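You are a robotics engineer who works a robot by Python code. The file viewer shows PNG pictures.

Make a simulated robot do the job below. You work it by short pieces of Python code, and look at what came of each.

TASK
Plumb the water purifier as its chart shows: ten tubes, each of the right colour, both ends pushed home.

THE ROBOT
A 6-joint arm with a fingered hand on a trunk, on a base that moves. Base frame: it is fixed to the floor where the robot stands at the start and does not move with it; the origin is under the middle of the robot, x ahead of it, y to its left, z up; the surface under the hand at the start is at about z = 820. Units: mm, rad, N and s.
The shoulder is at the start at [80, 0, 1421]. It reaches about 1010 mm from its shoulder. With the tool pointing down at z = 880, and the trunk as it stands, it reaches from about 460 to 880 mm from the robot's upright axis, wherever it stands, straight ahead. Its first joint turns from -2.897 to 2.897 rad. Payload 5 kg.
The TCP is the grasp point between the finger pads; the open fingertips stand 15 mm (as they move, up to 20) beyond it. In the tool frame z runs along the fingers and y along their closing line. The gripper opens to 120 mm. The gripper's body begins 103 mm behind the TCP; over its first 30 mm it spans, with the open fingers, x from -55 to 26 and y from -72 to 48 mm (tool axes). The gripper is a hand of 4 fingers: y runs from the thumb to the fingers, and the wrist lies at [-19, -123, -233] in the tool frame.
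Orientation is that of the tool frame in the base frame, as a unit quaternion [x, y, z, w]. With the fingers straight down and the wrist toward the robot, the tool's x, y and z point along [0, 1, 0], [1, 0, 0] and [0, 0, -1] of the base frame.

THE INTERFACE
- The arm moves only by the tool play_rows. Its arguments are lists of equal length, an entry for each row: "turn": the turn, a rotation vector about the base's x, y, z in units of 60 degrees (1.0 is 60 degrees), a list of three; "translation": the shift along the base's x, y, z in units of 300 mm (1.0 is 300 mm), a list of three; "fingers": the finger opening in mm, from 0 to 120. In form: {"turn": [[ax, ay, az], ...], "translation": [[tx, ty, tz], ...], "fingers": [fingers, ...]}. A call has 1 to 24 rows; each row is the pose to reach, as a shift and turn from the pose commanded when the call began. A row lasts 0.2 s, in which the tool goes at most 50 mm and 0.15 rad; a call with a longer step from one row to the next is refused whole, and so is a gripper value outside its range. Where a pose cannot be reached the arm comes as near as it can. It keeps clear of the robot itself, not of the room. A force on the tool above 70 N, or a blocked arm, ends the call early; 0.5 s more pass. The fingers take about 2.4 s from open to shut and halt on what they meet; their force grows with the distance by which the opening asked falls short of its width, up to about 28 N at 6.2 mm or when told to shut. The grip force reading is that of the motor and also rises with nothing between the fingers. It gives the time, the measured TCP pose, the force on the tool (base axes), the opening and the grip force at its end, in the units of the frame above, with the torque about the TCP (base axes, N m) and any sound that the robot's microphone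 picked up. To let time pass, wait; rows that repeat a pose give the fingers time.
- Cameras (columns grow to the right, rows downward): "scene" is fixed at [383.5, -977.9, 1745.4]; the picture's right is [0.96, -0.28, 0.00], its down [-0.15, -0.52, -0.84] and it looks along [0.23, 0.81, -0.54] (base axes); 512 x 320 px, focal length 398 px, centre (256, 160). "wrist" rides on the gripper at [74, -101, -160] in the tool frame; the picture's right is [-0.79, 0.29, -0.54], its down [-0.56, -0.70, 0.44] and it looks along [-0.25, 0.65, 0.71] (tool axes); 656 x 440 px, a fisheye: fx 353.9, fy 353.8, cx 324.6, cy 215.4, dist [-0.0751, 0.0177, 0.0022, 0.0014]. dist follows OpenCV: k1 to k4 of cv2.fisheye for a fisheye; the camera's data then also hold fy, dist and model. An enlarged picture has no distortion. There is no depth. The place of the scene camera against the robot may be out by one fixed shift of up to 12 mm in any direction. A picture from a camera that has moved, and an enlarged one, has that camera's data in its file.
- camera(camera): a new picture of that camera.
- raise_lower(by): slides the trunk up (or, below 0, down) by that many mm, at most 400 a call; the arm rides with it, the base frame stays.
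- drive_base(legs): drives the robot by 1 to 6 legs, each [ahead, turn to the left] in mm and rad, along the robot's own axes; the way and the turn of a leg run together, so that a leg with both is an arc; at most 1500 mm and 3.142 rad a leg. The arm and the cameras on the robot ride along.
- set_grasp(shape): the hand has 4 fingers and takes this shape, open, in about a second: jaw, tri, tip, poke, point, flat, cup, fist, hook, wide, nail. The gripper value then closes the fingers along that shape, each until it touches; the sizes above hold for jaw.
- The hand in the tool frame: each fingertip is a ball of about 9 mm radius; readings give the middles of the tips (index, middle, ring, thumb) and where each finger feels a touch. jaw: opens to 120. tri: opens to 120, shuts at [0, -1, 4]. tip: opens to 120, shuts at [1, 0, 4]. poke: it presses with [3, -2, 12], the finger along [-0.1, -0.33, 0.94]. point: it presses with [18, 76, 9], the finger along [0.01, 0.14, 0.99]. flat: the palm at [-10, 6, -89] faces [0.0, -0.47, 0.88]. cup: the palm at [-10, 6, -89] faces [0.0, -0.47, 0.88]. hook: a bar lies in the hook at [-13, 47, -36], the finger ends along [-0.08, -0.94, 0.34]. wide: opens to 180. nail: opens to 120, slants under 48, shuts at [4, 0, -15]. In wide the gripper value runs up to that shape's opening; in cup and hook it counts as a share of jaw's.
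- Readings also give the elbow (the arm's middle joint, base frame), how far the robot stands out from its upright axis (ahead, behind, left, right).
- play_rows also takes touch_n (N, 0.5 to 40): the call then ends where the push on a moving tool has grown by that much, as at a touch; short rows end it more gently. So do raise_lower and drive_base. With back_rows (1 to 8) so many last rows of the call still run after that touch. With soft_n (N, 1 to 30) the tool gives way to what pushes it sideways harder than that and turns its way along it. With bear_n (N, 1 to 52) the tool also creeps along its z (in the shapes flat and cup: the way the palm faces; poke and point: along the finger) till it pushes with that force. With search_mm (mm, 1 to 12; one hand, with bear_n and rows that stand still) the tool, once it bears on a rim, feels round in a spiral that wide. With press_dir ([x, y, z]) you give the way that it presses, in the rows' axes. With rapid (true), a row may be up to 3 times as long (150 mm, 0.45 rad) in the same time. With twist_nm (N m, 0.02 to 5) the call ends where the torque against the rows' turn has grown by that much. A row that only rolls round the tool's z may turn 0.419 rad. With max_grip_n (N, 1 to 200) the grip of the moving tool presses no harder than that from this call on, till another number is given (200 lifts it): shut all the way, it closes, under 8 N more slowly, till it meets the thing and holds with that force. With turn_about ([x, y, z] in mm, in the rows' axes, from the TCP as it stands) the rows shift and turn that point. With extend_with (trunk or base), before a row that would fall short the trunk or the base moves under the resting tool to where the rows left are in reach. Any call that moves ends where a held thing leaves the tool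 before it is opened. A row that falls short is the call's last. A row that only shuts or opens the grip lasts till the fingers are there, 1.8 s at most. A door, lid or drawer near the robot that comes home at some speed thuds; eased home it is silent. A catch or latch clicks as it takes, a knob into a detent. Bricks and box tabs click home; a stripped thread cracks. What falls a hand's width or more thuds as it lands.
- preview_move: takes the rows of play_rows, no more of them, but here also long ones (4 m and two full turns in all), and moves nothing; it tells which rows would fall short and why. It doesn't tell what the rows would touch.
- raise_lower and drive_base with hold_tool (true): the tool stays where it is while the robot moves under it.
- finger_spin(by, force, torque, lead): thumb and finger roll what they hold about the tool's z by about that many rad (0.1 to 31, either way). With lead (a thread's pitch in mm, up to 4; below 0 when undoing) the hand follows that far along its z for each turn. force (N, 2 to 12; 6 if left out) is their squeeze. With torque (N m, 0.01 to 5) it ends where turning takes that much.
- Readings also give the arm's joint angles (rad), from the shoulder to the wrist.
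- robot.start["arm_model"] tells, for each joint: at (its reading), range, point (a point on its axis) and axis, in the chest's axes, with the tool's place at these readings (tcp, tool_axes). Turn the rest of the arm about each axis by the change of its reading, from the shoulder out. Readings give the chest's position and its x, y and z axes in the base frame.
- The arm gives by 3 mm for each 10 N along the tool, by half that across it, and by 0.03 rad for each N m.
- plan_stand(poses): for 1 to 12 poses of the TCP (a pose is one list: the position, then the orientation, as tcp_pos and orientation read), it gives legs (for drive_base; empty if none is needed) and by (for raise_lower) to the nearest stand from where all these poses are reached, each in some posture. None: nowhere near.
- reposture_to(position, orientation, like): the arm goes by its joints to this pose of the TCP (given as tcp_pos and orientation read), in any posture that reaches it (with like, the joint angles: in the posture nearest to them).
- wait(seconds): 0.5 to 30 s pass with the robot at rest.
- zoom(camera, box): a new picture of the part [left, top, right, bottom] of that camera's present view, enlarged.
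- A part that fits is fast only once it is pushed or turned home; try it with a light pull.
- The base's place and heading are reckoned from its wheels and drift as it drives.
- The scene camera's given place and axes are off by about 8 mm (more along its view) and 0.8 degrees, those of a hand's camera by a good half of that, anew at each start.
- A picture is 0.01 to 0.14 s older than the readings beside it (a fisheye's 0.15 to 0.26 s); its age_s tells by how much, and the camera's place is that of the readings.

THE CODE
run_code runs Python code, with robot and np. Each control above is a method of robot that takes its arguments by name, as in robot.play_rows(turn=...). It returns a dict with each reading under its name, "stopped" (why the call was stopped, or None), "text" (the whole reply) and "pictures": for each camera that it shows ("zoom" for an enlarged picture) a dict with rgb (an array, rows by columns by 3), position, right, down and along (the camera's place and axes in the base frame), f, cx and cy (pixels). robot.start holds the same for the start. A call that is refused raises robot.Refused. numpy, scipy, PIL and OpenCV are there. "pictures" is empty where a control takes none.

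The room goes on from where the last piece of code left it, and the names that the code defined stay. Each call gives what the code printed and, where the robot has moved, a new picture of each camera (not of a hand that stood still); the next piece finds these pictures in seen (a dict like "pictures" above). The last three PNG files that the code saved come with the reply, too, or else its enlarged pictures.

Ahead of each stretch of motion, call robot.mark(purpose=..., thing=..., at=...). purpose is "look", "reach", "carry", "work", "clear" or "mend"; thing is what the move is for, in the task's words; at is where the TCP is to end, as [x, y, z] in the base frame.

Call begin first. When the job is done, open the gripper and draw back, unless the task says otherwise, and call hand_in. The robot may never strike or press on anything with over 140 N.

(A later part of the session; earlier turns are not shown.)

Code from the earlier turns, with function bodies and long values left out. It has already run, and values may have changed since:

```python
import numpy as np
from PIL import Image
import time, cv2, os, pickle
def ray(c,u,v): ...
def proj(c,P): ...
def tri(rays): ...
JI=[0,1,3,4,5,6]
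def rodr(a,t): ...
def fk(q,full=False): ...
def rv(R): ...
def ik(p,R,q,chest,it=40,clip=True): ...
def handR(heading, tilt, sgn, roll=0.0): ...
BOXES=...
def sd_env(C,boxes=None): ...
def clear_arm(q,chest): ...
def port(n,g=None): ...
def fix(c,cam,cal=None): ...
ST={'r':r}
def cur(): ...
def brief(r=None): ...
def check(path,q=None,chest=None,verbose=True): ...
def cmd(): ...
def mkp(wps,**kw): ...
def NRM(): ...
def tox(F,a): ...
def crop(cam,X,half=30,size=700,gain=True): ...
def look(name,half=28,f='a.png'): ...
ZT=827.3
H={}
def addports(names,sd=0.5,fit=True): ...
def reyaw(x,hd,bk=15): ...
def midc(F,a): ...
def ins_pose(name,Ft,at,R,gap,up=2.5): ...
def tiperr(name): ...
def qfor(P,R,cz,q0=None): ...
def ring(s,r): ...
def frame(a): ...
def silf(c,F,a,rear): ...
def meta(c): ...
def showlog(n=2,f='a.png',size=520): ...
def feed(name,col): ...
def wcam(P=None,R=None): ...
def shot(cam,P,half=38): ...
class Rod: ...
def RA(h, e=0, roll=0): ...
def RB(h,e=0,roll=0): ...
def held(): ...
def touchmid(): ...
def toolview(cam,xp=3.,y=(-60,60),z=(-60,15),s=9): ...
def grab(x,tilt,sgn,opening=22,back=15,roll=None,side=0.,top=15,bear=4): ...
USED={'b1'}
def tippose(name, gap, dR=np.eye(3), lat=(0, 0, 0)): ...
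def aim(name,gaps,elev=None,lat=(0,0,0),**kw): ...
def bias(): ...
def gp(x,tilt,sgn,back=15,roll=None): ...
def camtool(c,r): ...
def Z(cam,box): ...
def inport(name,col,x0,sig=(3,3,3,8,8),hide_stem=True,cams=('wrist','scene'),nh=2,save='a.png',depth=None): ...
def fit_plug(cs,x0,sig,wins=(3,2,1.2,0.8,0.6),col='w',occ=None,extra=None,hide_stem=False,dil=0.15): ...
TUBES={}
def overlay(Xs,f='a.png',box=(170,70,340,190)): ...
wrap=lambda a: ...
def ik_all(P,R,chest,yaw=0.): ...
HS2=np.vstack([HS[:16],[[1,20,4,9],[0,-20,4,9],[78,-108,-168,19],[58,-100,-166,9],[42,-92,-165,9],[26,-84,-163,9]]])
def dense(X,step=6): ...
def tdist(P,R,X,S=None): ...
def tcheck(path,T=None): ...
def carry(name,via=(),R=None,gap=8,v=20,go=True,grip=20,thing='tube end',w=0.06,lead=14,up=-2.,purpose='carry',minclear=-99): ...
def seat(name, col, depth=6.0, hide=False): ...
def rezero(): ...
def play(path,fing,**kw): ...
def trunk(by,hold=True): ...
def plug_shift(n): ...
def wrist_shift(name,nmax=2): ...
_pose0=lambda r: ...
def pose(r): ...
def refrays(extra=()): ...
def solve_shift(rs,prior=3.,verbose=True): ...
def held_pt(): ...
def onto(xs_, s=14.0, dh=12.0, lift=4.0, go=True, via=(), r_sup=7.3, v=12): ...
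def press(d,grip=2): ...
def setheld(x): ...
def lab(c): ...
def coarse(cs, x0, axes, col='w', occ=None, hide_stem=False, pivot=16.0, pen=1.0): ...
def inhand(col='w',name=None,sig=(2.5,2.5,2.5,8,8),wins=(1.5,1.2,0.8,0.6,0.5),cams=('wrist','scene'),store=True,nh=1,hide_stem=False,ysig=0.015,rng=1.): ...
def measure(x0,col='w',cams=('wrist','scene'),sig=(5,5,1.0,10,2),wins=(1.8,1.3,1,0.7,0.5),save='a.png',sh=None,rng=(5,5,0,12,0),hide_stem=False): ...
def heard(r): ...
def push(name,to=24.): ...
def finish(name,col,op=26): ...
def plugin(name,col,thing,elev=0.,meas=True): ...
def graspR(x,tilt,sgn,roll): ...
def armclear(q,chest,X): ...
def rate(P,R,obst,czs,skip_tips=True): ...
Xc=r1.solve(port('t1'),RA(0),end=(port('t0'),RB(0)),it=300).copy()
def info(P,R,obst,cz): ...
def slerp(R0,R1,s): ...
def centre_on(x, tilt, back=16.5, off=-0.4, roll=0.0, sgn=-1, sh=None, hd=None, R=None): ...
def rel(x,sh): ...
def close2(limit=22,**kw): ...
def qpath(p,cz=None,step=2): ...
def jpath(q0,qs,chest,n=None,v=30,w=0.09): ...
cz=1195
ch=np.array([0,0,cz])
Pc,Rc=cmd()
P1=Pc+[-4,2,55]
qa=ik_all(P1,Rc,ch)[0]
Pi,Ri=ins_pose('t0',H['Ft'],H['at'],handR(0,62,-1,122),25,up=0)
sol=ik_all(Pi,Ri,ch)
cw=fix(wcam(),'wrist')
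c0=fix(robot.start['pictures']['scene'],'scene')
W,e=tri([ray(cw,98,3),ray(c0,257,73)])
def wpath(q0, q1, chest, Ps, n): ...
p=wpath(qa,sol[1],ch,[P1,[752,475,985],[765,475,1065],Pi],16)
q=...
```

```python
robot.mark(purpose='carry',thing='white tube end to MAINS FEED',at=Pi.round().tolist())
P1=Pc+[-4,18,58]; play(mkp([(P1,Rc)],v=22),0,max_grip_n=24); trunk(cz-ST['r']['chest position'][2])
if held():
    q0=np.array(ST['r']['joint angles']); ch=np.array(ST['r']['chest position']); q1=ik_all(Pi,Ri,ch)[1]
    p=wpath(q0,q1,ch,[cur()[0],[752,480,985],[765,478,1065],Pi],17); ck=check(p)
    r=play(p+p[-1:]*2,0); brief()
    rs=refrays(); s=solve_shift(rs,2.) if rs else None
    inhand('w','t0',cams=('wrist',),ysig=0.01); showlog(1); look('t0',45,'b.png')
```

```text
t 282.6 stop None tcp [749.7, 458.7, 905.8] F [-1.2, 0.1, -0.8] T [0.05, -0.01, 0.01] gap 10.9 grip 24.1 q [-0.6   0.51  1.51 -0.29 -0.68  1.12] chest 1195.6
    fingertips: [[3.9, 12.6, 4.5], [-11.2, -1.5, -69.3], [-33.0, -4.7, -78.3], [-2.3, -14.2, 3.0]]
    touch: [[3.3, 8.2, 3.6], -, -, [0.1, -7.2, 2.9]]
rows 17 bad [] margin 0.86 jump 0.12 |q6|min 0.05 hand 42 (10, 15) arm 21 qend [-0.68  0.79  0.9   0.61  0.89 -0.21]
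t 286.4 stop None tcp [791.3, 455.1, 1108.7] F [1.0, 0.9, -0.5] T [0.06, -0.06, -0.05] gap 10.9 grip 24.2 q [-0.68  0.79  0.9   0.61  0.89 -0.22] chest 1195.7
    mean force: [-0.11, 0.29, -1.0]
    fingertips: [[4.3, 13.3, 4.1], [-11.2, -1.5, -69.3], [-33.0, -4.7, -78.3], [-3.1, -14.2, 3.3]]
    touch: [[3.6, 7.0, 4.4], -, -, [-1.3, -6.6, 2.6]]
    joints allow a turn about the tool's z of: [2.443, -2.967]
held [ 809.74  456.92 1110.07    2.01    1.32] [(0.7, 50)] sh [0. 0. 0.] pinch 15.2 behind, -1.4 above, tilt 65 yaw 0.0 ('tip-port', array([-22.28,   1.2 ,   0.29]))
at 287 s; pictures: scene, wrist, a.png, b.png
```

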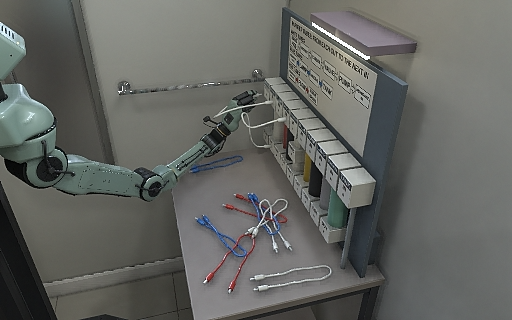

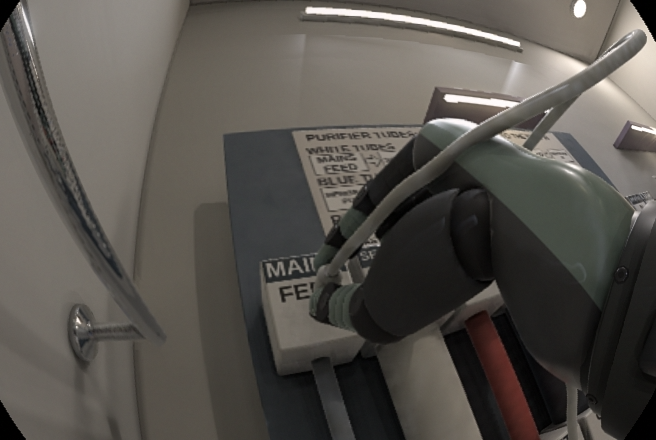

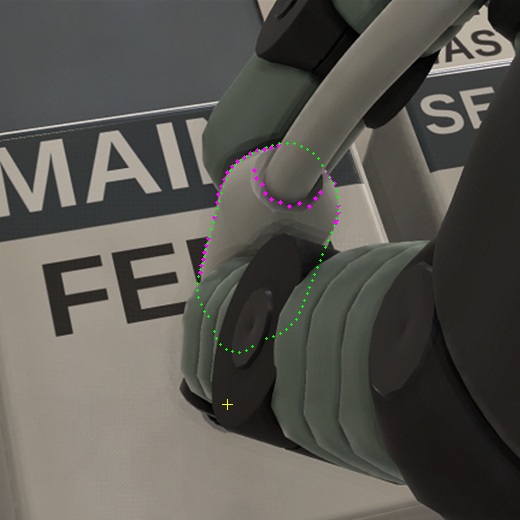

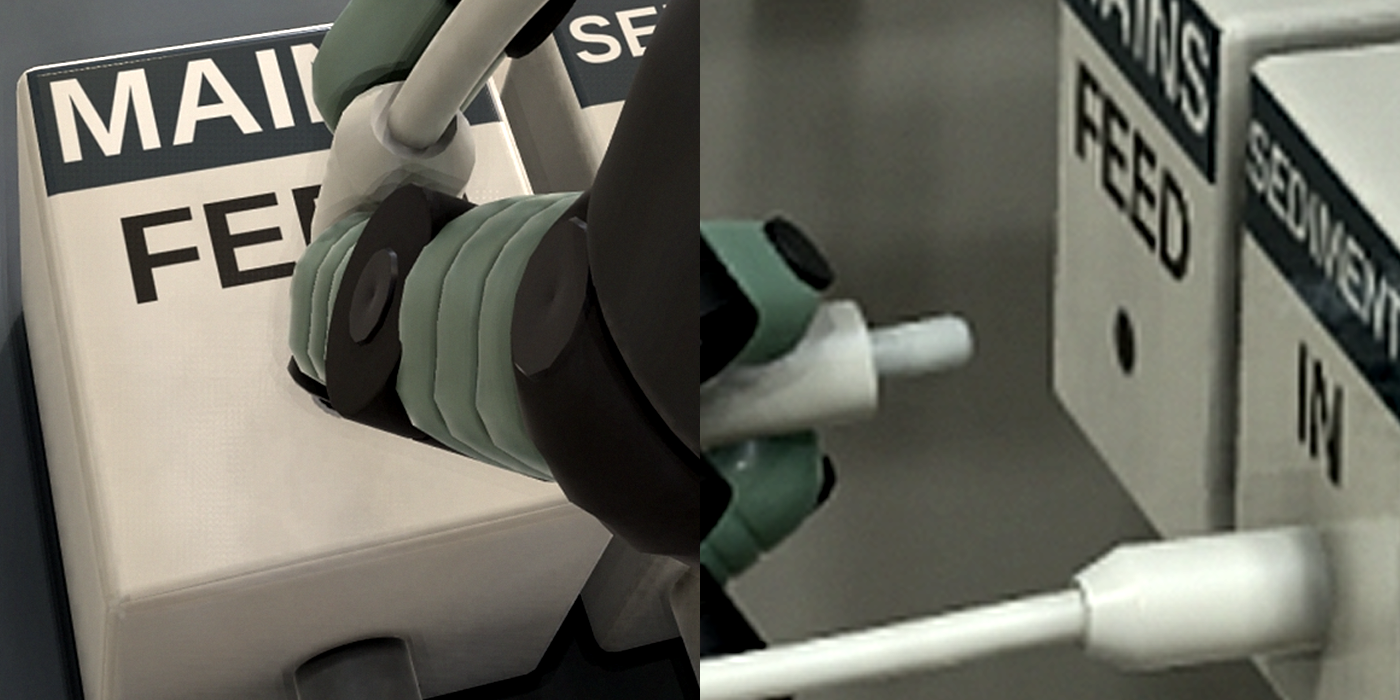

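```python
def faceview(c,name,half=50,k=7):
    P=port(name); l=np.cross([0,0,1],NRM()); g=(np.arange(2*half*k)+0.5)/k-half; Y,Zz=np.meshgrid(-g,-g)
    uv=proj(c,(P+Y[...,None]*l+Zz[...,None]*np.array([0,0,1.])).reshape(-1,3)).reshape(len(g),len(g),2).astype(np.float32)
    im=cv2.remap(c['rgb'],uv[...,0],uv[...,1],cv2.INTER_CUBIC).astype(np.float32); im=np.clip(im*255/np.percentile(im,99),0,255).astype(np.uint8)
    for v in (-35,0,35): cv2.line(im,(int((half+v)*k),0),(int((half+v)*k),2*half*k),(255,255,0),1)
    for v in (0,18): cv2.line(im,(0,int((half+v)*k)),(2*half*k,int((half+v)*k)),(255,255,0),1)
    return im
Image.fromarray(np.hstack([faceview(shot('wrist',port('t0'),70),'t0'),faceview(shot('scene',port('t0'),50),'t0')])).save('a.png')
Image.fromarray(np.clip(Z('scene',[190,80,300,160])['rgb']*1.4,0,255).astype(np.uint8)).resize((1280,800),Image.BICUBIC).save('b.png')
inhand('w','t0',ysig=0.05); showlog(1,'c.png')
```

```text
held [ 811.04  456.73 1111.58    3.42    5.03] [(0.58, 48), (0.97, 59)] sh [0. 0. 0.] pinch 16.5 behind, -1.7 above, tilt 68 yaw 2.4 ('tip-port', array([-21.05,   1.35,   2.68]))
at 292 s; pictures: a.png, b.png, c.png
```

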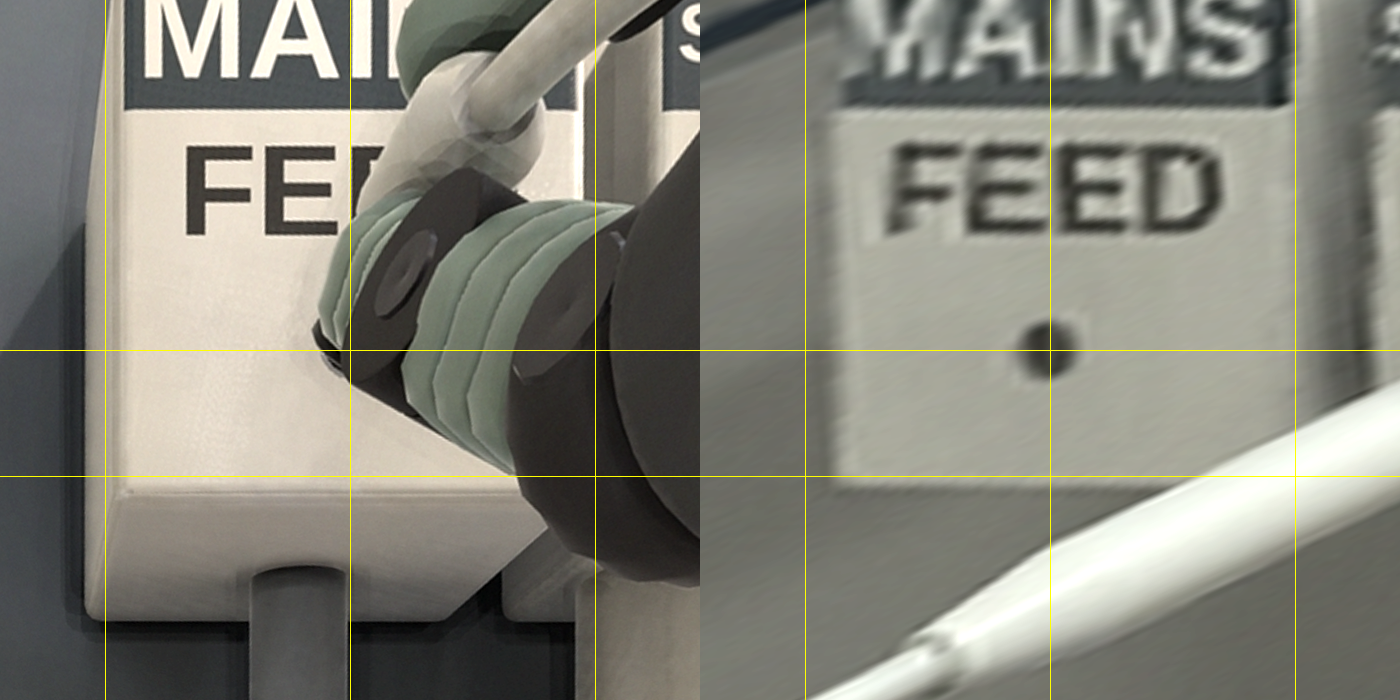

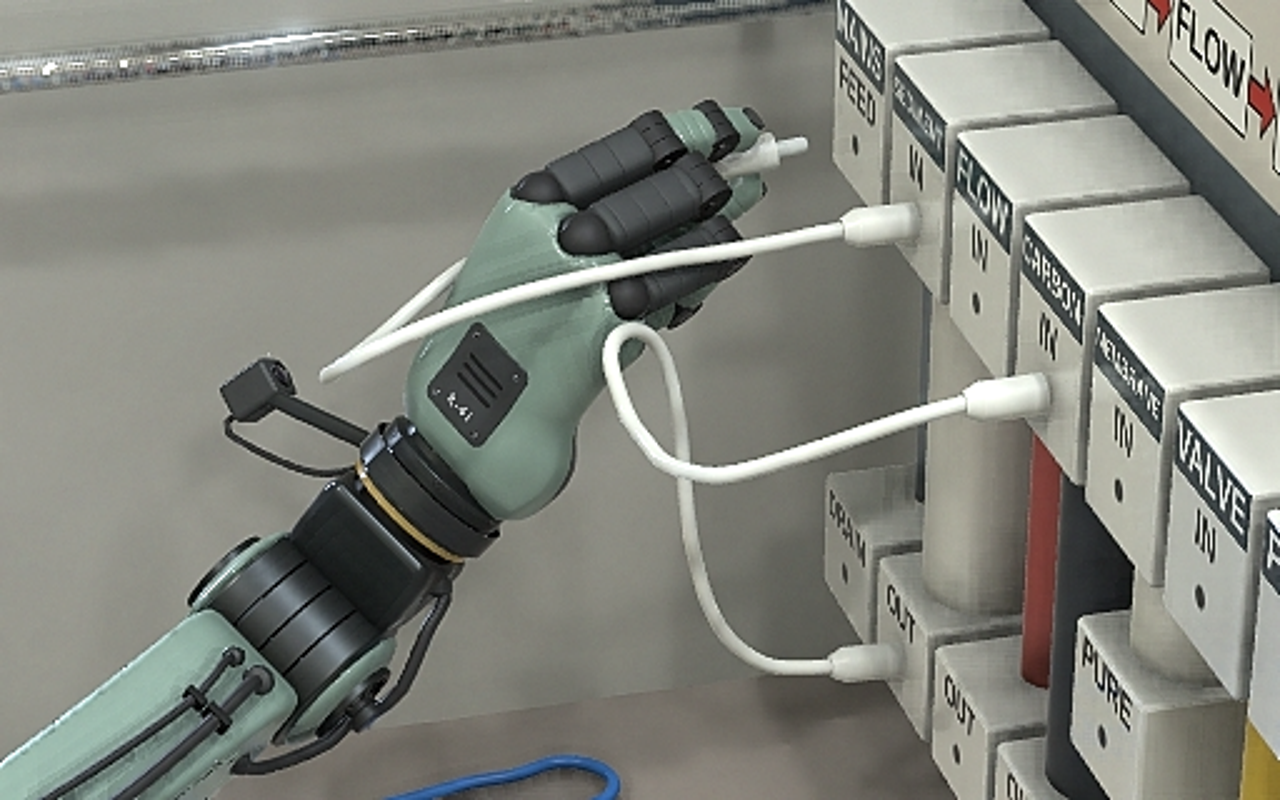

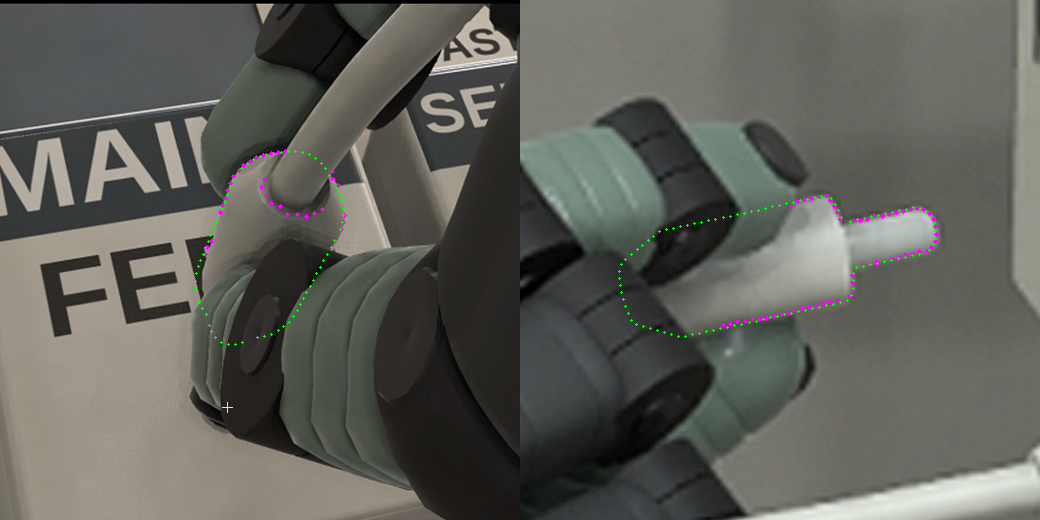

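```python
inhand('w','t0',ysig=0.05,nh=0)
aim('t0',(17,13,10,8,8,8),elev=0); inhand('w','t0',ysig=0.05,nh=0); showlog(1,'b.png')
if held() and H['q'][1][0]>0.7: ok=plugin('t0','w','white tube end into MAINS FEED',meas=False)
look('t0')
```

```text
held [ 811.05  456.37 1111.67    2.49    5.45] [(0.57, 47), (0.93, 61)] sh [0. 0. 0.] pinch 16.6 behind, -1.8 above, tilt 67 yaw 3.3 ('tip-port', array([-21.04,   0.77,   2.88]))
held [ 824.08  456.94 1109.13    3.44   -1.58] [(0.47, 49), (0.9, 61)] sh [0.67 0.61 0.46] pinch 17.3 behind, -1.4 above, tilt 69 yaw 0.6 ('tip-port', array([-7.96,  1.56, -1.36]))
 fed: lag [-1.44  0.99 -1.26] F [-2.9, 2.2, -2.3] None
   idx [4.8, 13.0, 3.8] thb [-3.8, -14.3, 3.2] touch [3.8, 6.8, 4.2] [-2.2, -6.7, 3.1] gap 10.5 grip 24.3
 push [16.65  1.46  0.13] F [-17.54  -1.69  -3.3 ] None ['heard: snap']
   idx [4.8, 13.0, 3.8] thb [-3.9, -13.2, 1.7] touch [3.0, 7.5, 4.3] [-2.1, -7.6, 3.3] gap 11.0 grip 24.9
 pull F [2.12, -1.04, 1.15] moved [-5.4  0.3  1.2]
at 304 s; pictures: scene, wrist, b.png, a.png
```

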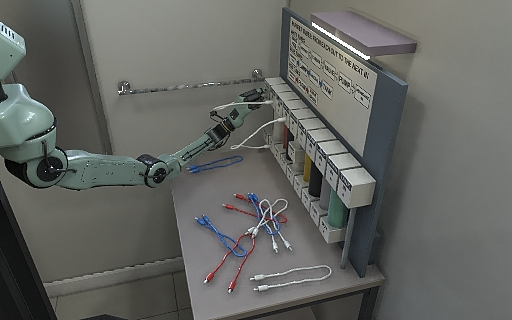

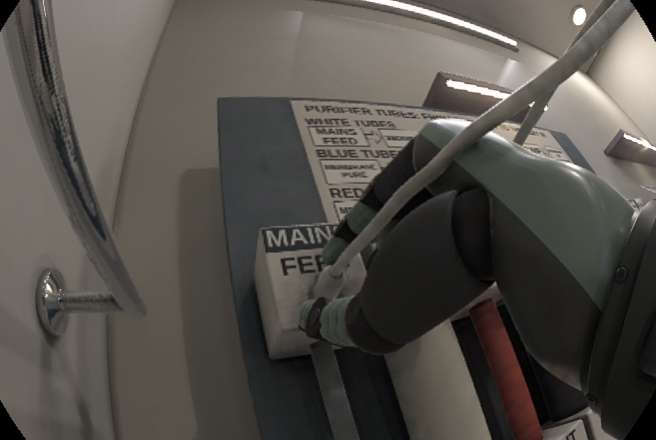

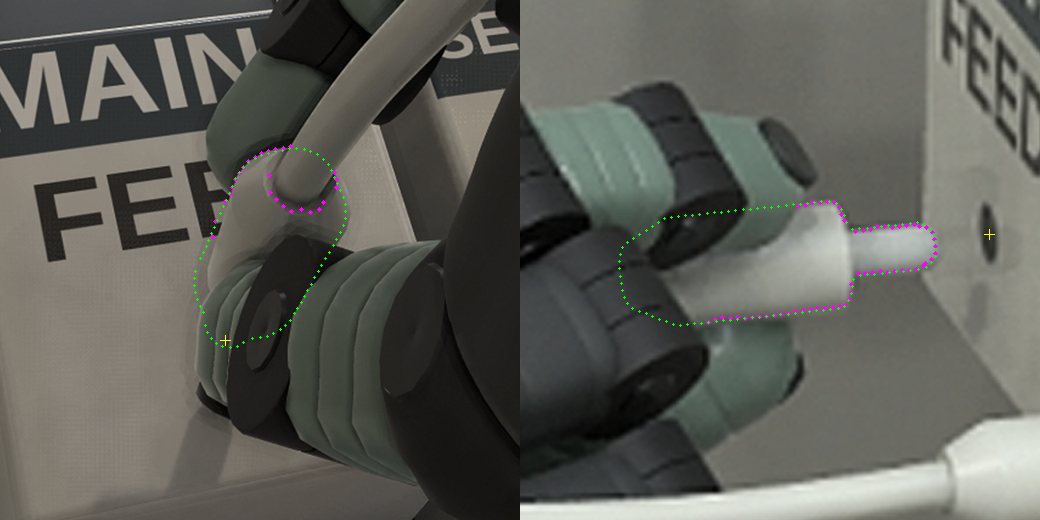

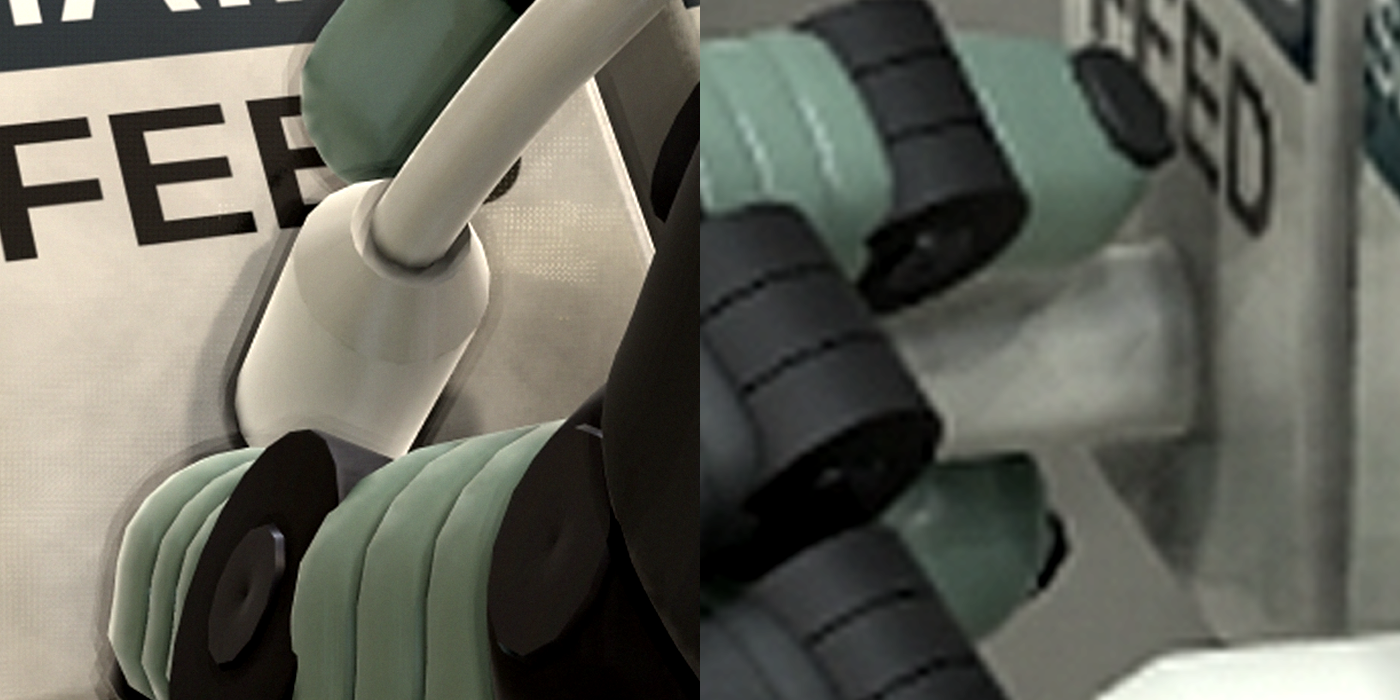

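```python
TUBES['T1']=Xc.copy()
def sview(C,half,k=1.):
    c=shot('scene',np.array(C,float),half); im=c['rgb'].astype(np.float32); lo,hi=np.percentile(im,[1,99.8]); im=np.clip((im-lo)/(hi-lo),0,1)**0.9*255
    return cv2.resize(im.astype(np.uint8),None,fx=2.5*k,fy=2.5*k,interpolation=cv2.INTER_CUBIC)
Image.fromarray(sview([735,60,826],125)).save('a.png'); Image.fromarray(sview([575,-50,826],130)).save('b.png')
```

```text
at 304 s; pictures: a.png, b.png
```

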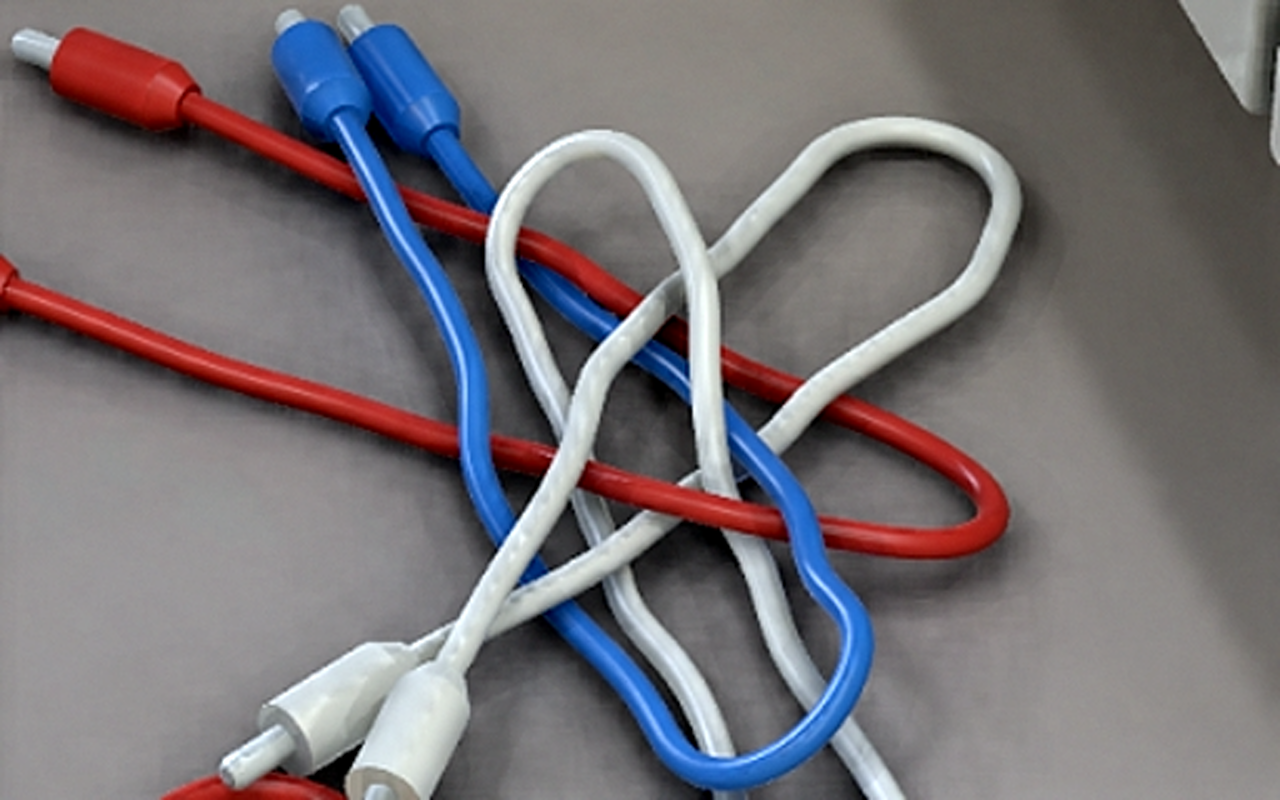

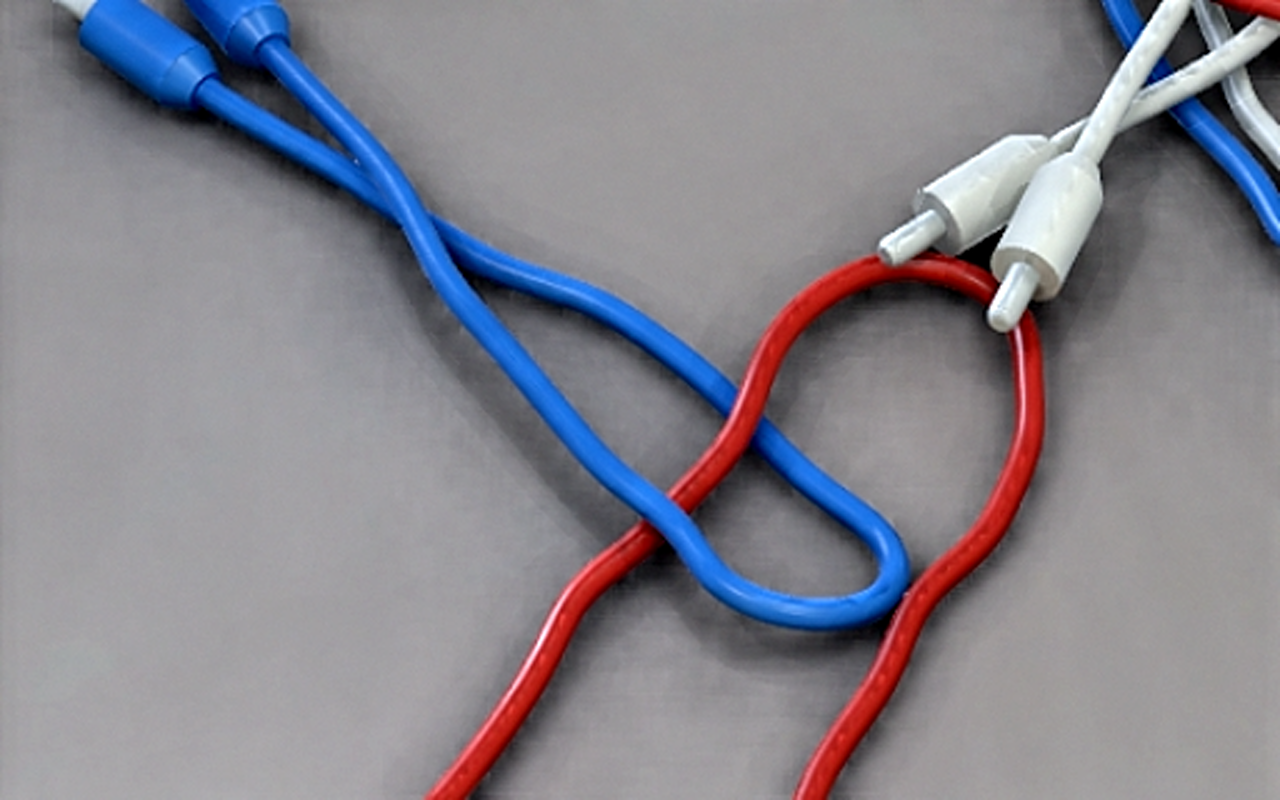

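```python
xr2=measure([535,-230,ZT,-120,0],'r',cams=('scene',),sig=(5,5,0.3,10,1),rng=(8,8,0,12,0),save='a.png')
xr1=measure([475,-180,ZT,-130,0],'r',cams=('scene',),sig=(5,5,0.3,10,1),rng=(8,8,0,12,0),save='b.png')
Pc,Rc=cmd(); ch=np.array(ST['r']['chest position']); q0=np.array(ST['r']['joint angles'])
Pa=Pc-Rc[:,2]*30-Rc[:,0]*20; pa=mkp([(Pa,Rc)],v=18); qa=check(pa)['q']
Pb=np.array([590,385,975.]); Rb=graspR([0,0,0,20,-35],62,-1,105); qb=ik_all(Pb,Rb,ch)[0]; print(qb[JI])
pb=wpath(qa,qb,ch,[Pa,[740,440,1020],[660,420,975],Pb],12); q=qa
for k,(P,R) in enumerate(pb):
    q,ok=ik(P,R,q,ch); print(k,P.round(),q[JI],'arm %.0f env %.0f T2 %.0f T1 %.0f'%(clear_arm(q,ch),(sd_env(HS2[:,:3]@R.T+P)-HS2[:,3]).min(),tdist(P,R,dense(TUBES['T2']))[0],tdist(P,R,dense(TUBES['T1']))[0]))
```

```text
plug [ 534.3  -233.63  827.31 -122.84   -0.21] [(0.97, 96)] sd [0.07 0.26 0.3  0.19 0.4 ]
plug [ 475.09 -182.27  827.31 -135.72   -0.5 ] [(0.96, 100)] sd [0.07 0.27 0.3  0.28 0.45]
rows 4 bad [] margin 0.70 jump 0.09 |q6|min 0.90 hand 29 (0, 0) arm 59 qend [-0.68  0.78  0.92  0.73  0.9  -0.36]
[-0.61  0.1   2.11 -0.11 -0.49  0.57]
0 [ 795.  433. 1084.] [-0.66  0.72  0.99  0.69  0.83 -0.31] arm 45 env 39 T2 43 T1 -36
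1 [ 783.  434. 1070.] [-0.65  0.66  1.08  0.63  0.74 -0.25] arm 30 env 33 T2 34 T1 -28
2 [ 768.  436. 1053.] [-0.63  0.59  1.18  0.56  0.62 -0.17] arm 16 env 23 T2 28 T1 -19
3 [ 752.  438. 1034.] [-0.61  0.52  1.28  0.48  0.49 -0.08] arm 7 env 16 T2 21 T1 -11
4 [ 733.  438. 1016.] [-0.59  0.45  1.39  0.4   0.35  0.01] arm -1 env 14 T2 18 T1 -3
5 [ 709.  432. 1002.] [-0.58  0.37  1.52  0.31  0.21  0.11] arm 0 env 17 T2 22 T1 -5
6 [685. 426. 989.] [-0.57  0.3   1.64  0.23  0.07  0.2 ] arm 6 env 24 T2 24 T1 -13
7 [662. 420. 976.] [-0.57  0.24  1.75  0.14 -0.07  0.29] arm 16 env 32 T2 28 T1 -9
8 [639. 410. 975.] [-0.58  0.19  1.87  0.06 -0.2   0.38] arm 34 env 47 T2 35 T1 -2
9 [619. 400. 975.] [-0.59  0.15  1.97 -0.01 -0.32  0.46] arm 53 env 61 T2 43 T1 6
10 [602. 391. 975.] [-0.6   0.12  2.05 -0.07 -0.41  0.52] arm 69 env 74 T2 47 T1 21
11 [590. 385. 975.] [-0.61  0.1   2.11 -0.11 -0.49  0.57] arm 82 env 85 T2 51 T1 34
at 304 s; pictures: a.png, b.png
```

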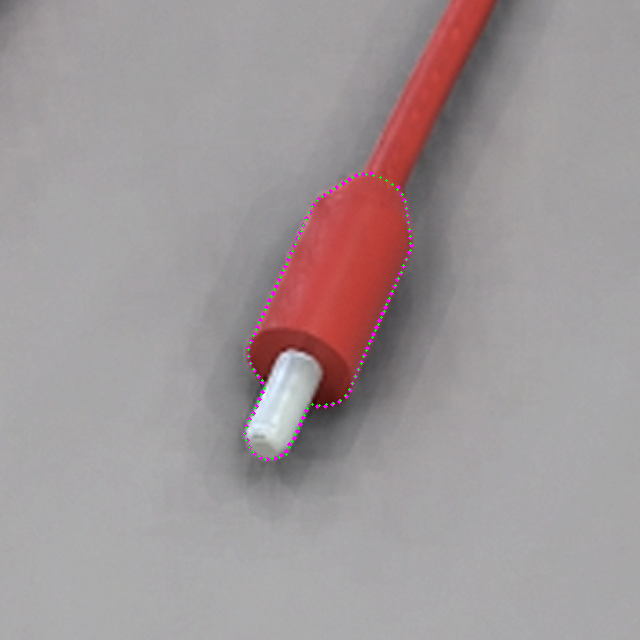

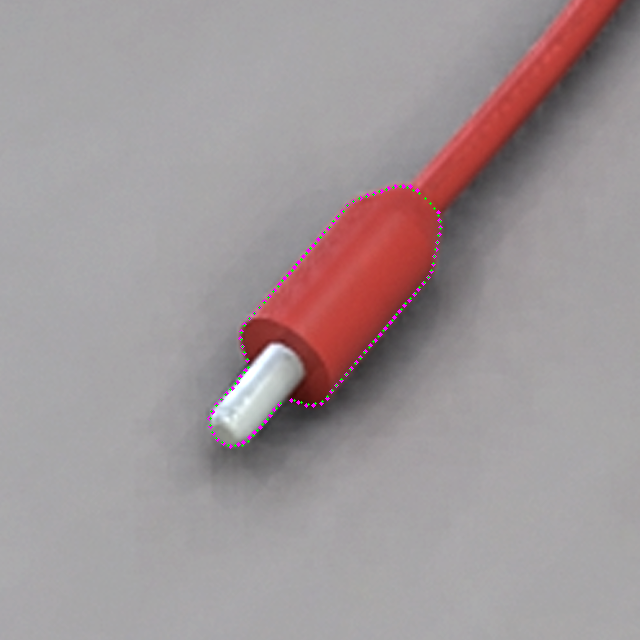

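```python
def pinfo(p,T=None,step=1,q=None):
    q=np.array(ST['r']['joint angles']) if q is None else q; ch=np.array(ST['r']['chest position']); T=T or TUBES; D={n:dense(X) for n,X in T.items()}
    for k,(P,R) in enumerate(p):
        q,ok=ik(P,R,q,ch,it=80)
        if k%step==0 or k==len(p)-1: print(k,'' if ok else 'NO',P.round(),q[JI],'arm %.0f env %.0f'%(clear_arm(q,ch),(sd_env(HS2[:,:3]@R.T+P)-HS2[:,3]).min()),' '.join('%s %.0f'%(n,d) for n,X in D.items() for d in [tdist(P,R,X)[0]] if d<30))
Pb=np.array([560,370,1005.]); qb=ik_all(Pb,Rb,ch)[0]
pb=wpath(qa,qb,ch,[Pa,[735,440,1052],[650,420,1015],Pb],11); p=pa[:-1]+pb; ck=check(p); pinfo(p,step=2)
if ck['ok'] and ck['ca']>15:
    robot.mark(purpose='clear',thing='plugged white tube end',at=Pb.round().tolist())
    play(p,28); brief(); trunk(1338-ST['r']['chest position'][2],hold=False)
```

```text
rows 14 bad [] margin 0.31 jump 0.17 |q6|min 0.07 hand 29 (6, 15) arm 9 qend [-0.62  0.07  2.25 -0.12 -0.6   0.57]
0  [ 822.  453. 1108.] [-0.68  0.89  0.73  0.7   0.96 -0.31] arm 76 env 13 T1 -17
2  [ 807.  435. 1097.] [-0.68  0.8   0.89  0.73  0.91 -0.35] arm 63 env 28 T1 -34
4  [ 772.  436. 1075.] [-0.65  0.63  1.14  0.62  0.7  -0.23] arm 27 env 36 T1 -25
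6  [ 725.  438. 1048.] [-0.61  0.46  1.41  0.45  0.41 -0.05] arm 9 env 29 T1 -10
8  [ 668.  424. 1023.] [-0.58  0.3   1.71  0.26  0.07  0.16] arm 21 env 43 T1 -13
10  [ 615.  401. 1011.] [-0.58  0.17  1.99  0.08 -0.26  0.36] arm 59 env 74 T1 2
12  [ 574.  378. 1007.] [-0.61  0.09  2.19 -0.07 -0.51  0.51] arm 101 env 109 
13  [ 560.  370. 1005.] [-0.62  0.07  2.25 -0.12 -0.6   0.57] arm 116 env 123
at 304 s; pictures: none, as the robot has not moved
```

```python
pb=wpath(qa,qb,ch,[Pa,[730,440,1066],[645,420,1022],Pb],11); p=pa[:-1]+pb; ck=check(p)
if ck['ok'] and ck['ca']>15:
    robot.mark(purpose='clear',thing='plugged white tube end',at=Pb.round().tolist())
    play(p,28); brief(); trunk(1338-ST['r']['chest position'][2],hold=False)
    Pg,Rg=gp(xr2,50,-1,16); ch=np.array(ST['r']['chest position']); print([q[JI] for q in ik_all(Pg,Rg,ch)])
```

```text
rows 14 bad [] margin 0.31 jump 0.17 |q6|min 0.07 hand 29 (0, 0) arm 13 qend [-0.62  0.07  2.25 -0.12 -0.6   0.57]
at 304 s; pictures: none, as the robot has not moved
```

```python
pb=wpath(qa,qb,ch,[Pa,[750,442,1080],[700,436,1064],[635,415,1022],Pb],11); p=pa[:-1]+pb; ck=check(p); pinfo(p[3:9])
if ck['ok'] and ck['ca']>15:
    robot.mark(purpose='clear',thing='plugged white tube end',at=Pb.round().tolist())
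    play(p,28); brief(); trunk(1338-ST['r']['chest position'][2],hold=False)
    Pg,Rg=gp(xr2,50,-1,16); ch=np.array(ST['r']['chest position']); print([q[JI] for q in ik_all(Pg,Rg,ch)])
```

```text
rows 14 bad [] margin 0.31 jump 0.17 |q6|min 0.07 hand 29 (0, 0) arm 17 qend [-0.62  0.07  2.25 -0.12 -0.6   0.57]
0  [ 789.  435. 1090.] [-0.67  0.71  1.02  0.69  0.82 -0.3 ] arm 45 env 45 T1 -32
1  [ 768.  439. 1085.] [-0.65  0.64  1.15  0.62  0.7  -0.23] arm 31 env 43 T1 -32
2  [ 744.  441. 1078.] [-0.64  0.55  1.29  0.54  0.56 -0.15] arm 21 env 41 T1 -22
3  [ 716.  438. 1069.] [-0.62  0.46  1.44  0.45  0.41 -0.05] arm 17 env 42 T1 -14
4  [ 689.  432. 1057.] [-0.6   0.38  1.59  0.36  0.24  0.05] arm 18 env 46 T1 -8
5  [ 663.  424. 1040.] [-0.59  0.3   1.73  0.26  0.07  0.16] arm 28 env 53 T1 -3
t 307.8 stop None tcp [559.0, 370.2, 1005.4] F [0.8, 0.1, 0.5] T [0.04, -0.02, -0.02] gap 28.0 grip 0.1 q [-0.62  0.07  2.25 -0.1  -0.6   0.55] chest 1194.7
    fingertips: [[0.4, 23.2, 5.1], [-11.9, -3.7, -56.0], [-32.6, -7.0, -65.1], [-0.2, -23.7, 3.9]]
    joints allow a turn about the tool's z of: [1.745, -2.618]
    heard: pop, pop
t 310.1 stop None tcp [560.7, 369.9, 1146.7] F [0.0, -0.7, 0.0] T [0.0, 0.02, 0.0] gap 27.6 grip 0.1 q [-0.62  0.07  2.25 -0.1  -0.6   0.55] chest 1335.1
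    fingertips: [[0.4, 23.2, 5.1], [-11.9, -3.7, -56.0], [-32.6, -7.0, -65.1], [-0.2, -23.7, 3.9]]
[array([ 0.02,  0.18,  1.66, -1.01, -1.5 ,  0.15]), array([ 0.02,  0.18,  1.66,  2.13,  1.5 , -2.99])]
at 310 s; pictures: scene, wrist
```

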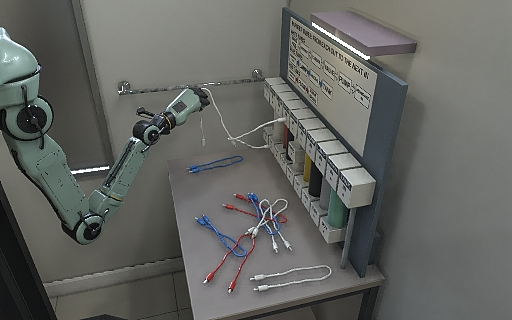

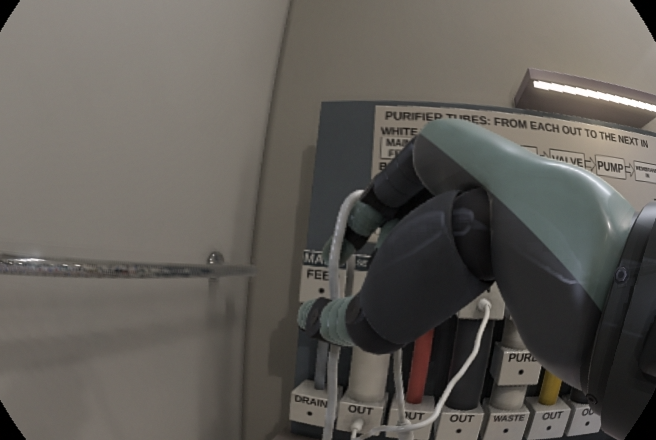

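```python
USED-={'t0','t1'}; del TUBES['T1']; print(cur())
Image.fromarray(np.clip(Z('scene',[160,75,290,160])['rgb']*1.4,0,255).astype(np.uint8)).resize((1280,800),Image.BICUBIC).save('a.png')
Image.fromarray(np.hstack([np.clip(Z('wrist',[260,160,460,360])['rgb']*1.5,0,255).astype(np.uint8),crop('scene',port('t0')-[0,38,0],60,656)])).save('b.png')
```

```text
(array([ 560.7,  369.9, 1146.7]), array([[-0.53,  0.61,  0.59],
       [ 0.71, -0.05,  0.7 ],
       [ 0.46,  0.79, -0.41]]))
at 310 s; pictures: a.png, b.png
```

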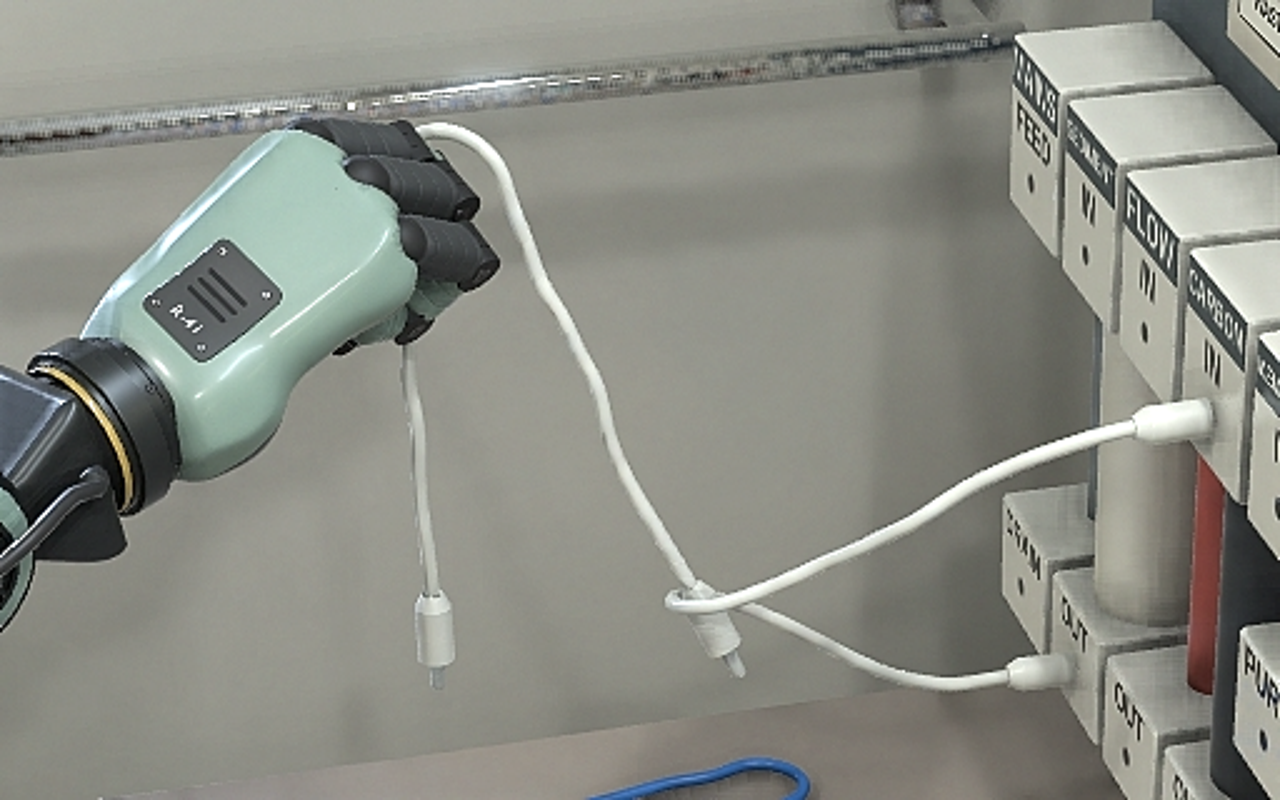

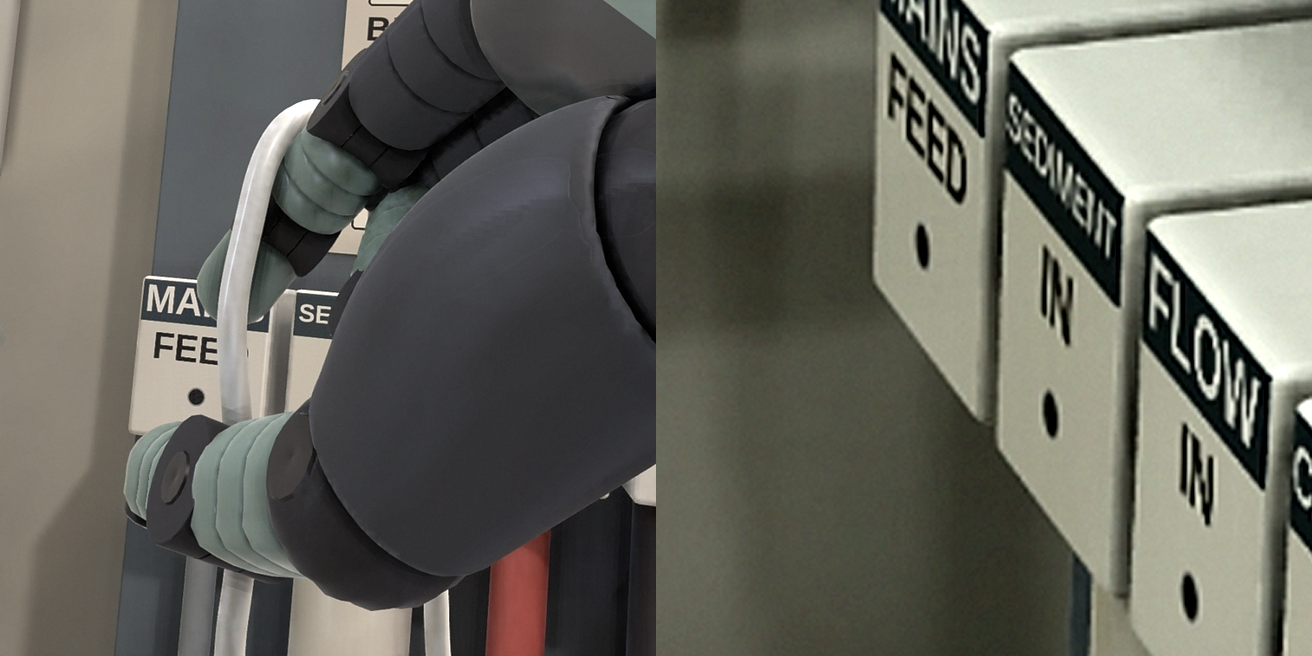

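```python
Pc,Rc=cmd(); robot.mark(purpose='mend',thing='lay the pulled-out white tube on the table',at=[585,330,1030])
R1=rodr(np.array([0.84,-0.55,0]),0.2)@Rc; print(R1@np.array([-0.1,-0.35,0.93]))
p=mkp([(Pc+[-55,-5,5],R1),(Pc+[-55,-25,-70],R1)],v=14,w=0.05); check(p); tcheck(p)
play(p+p[-1:]*4,28); brief()
Image.fromarray(np.clip(Z('scene',[140,90,280,190])['rgb']*1.4,0,255).astype(np.uint8)).resize((1280,800),Image.BICUBIC).save('a.png')
```

```text
[ 0.45  0.7  -0.55]
rows 12 bad [] margin 0.29 jump 0.17 |q6|min 0.13 hand 164 (11, 15) arm 171 qend [-0.67 -0.19  2.14 -1.23 -0.13  1.75]
  tubes: clear
t 313.5 stop None tcp [505.6, 346.2, 1077.8] F [-0.3, -0.3, -0.8] T [0.01, 0.01, 0.01] gap 27.6 grip 0.1 q [-0.67 -0.19  2.14 -1.21 -0.14  1.72] chest 1335.1
    mean force: [0.2, -0.16, -0.72]
    fingertips: [[0.4, 23.2, 5.1], [-11.9, -3.7, -56.0], [-32.6, -7.0, -65.1], [-0.2, -23.7, 3.9]]
    joints allow a turn about the tool's z of: [2.443, 0.0]
at 314 s; pictures: scene, wrist, a.png
```

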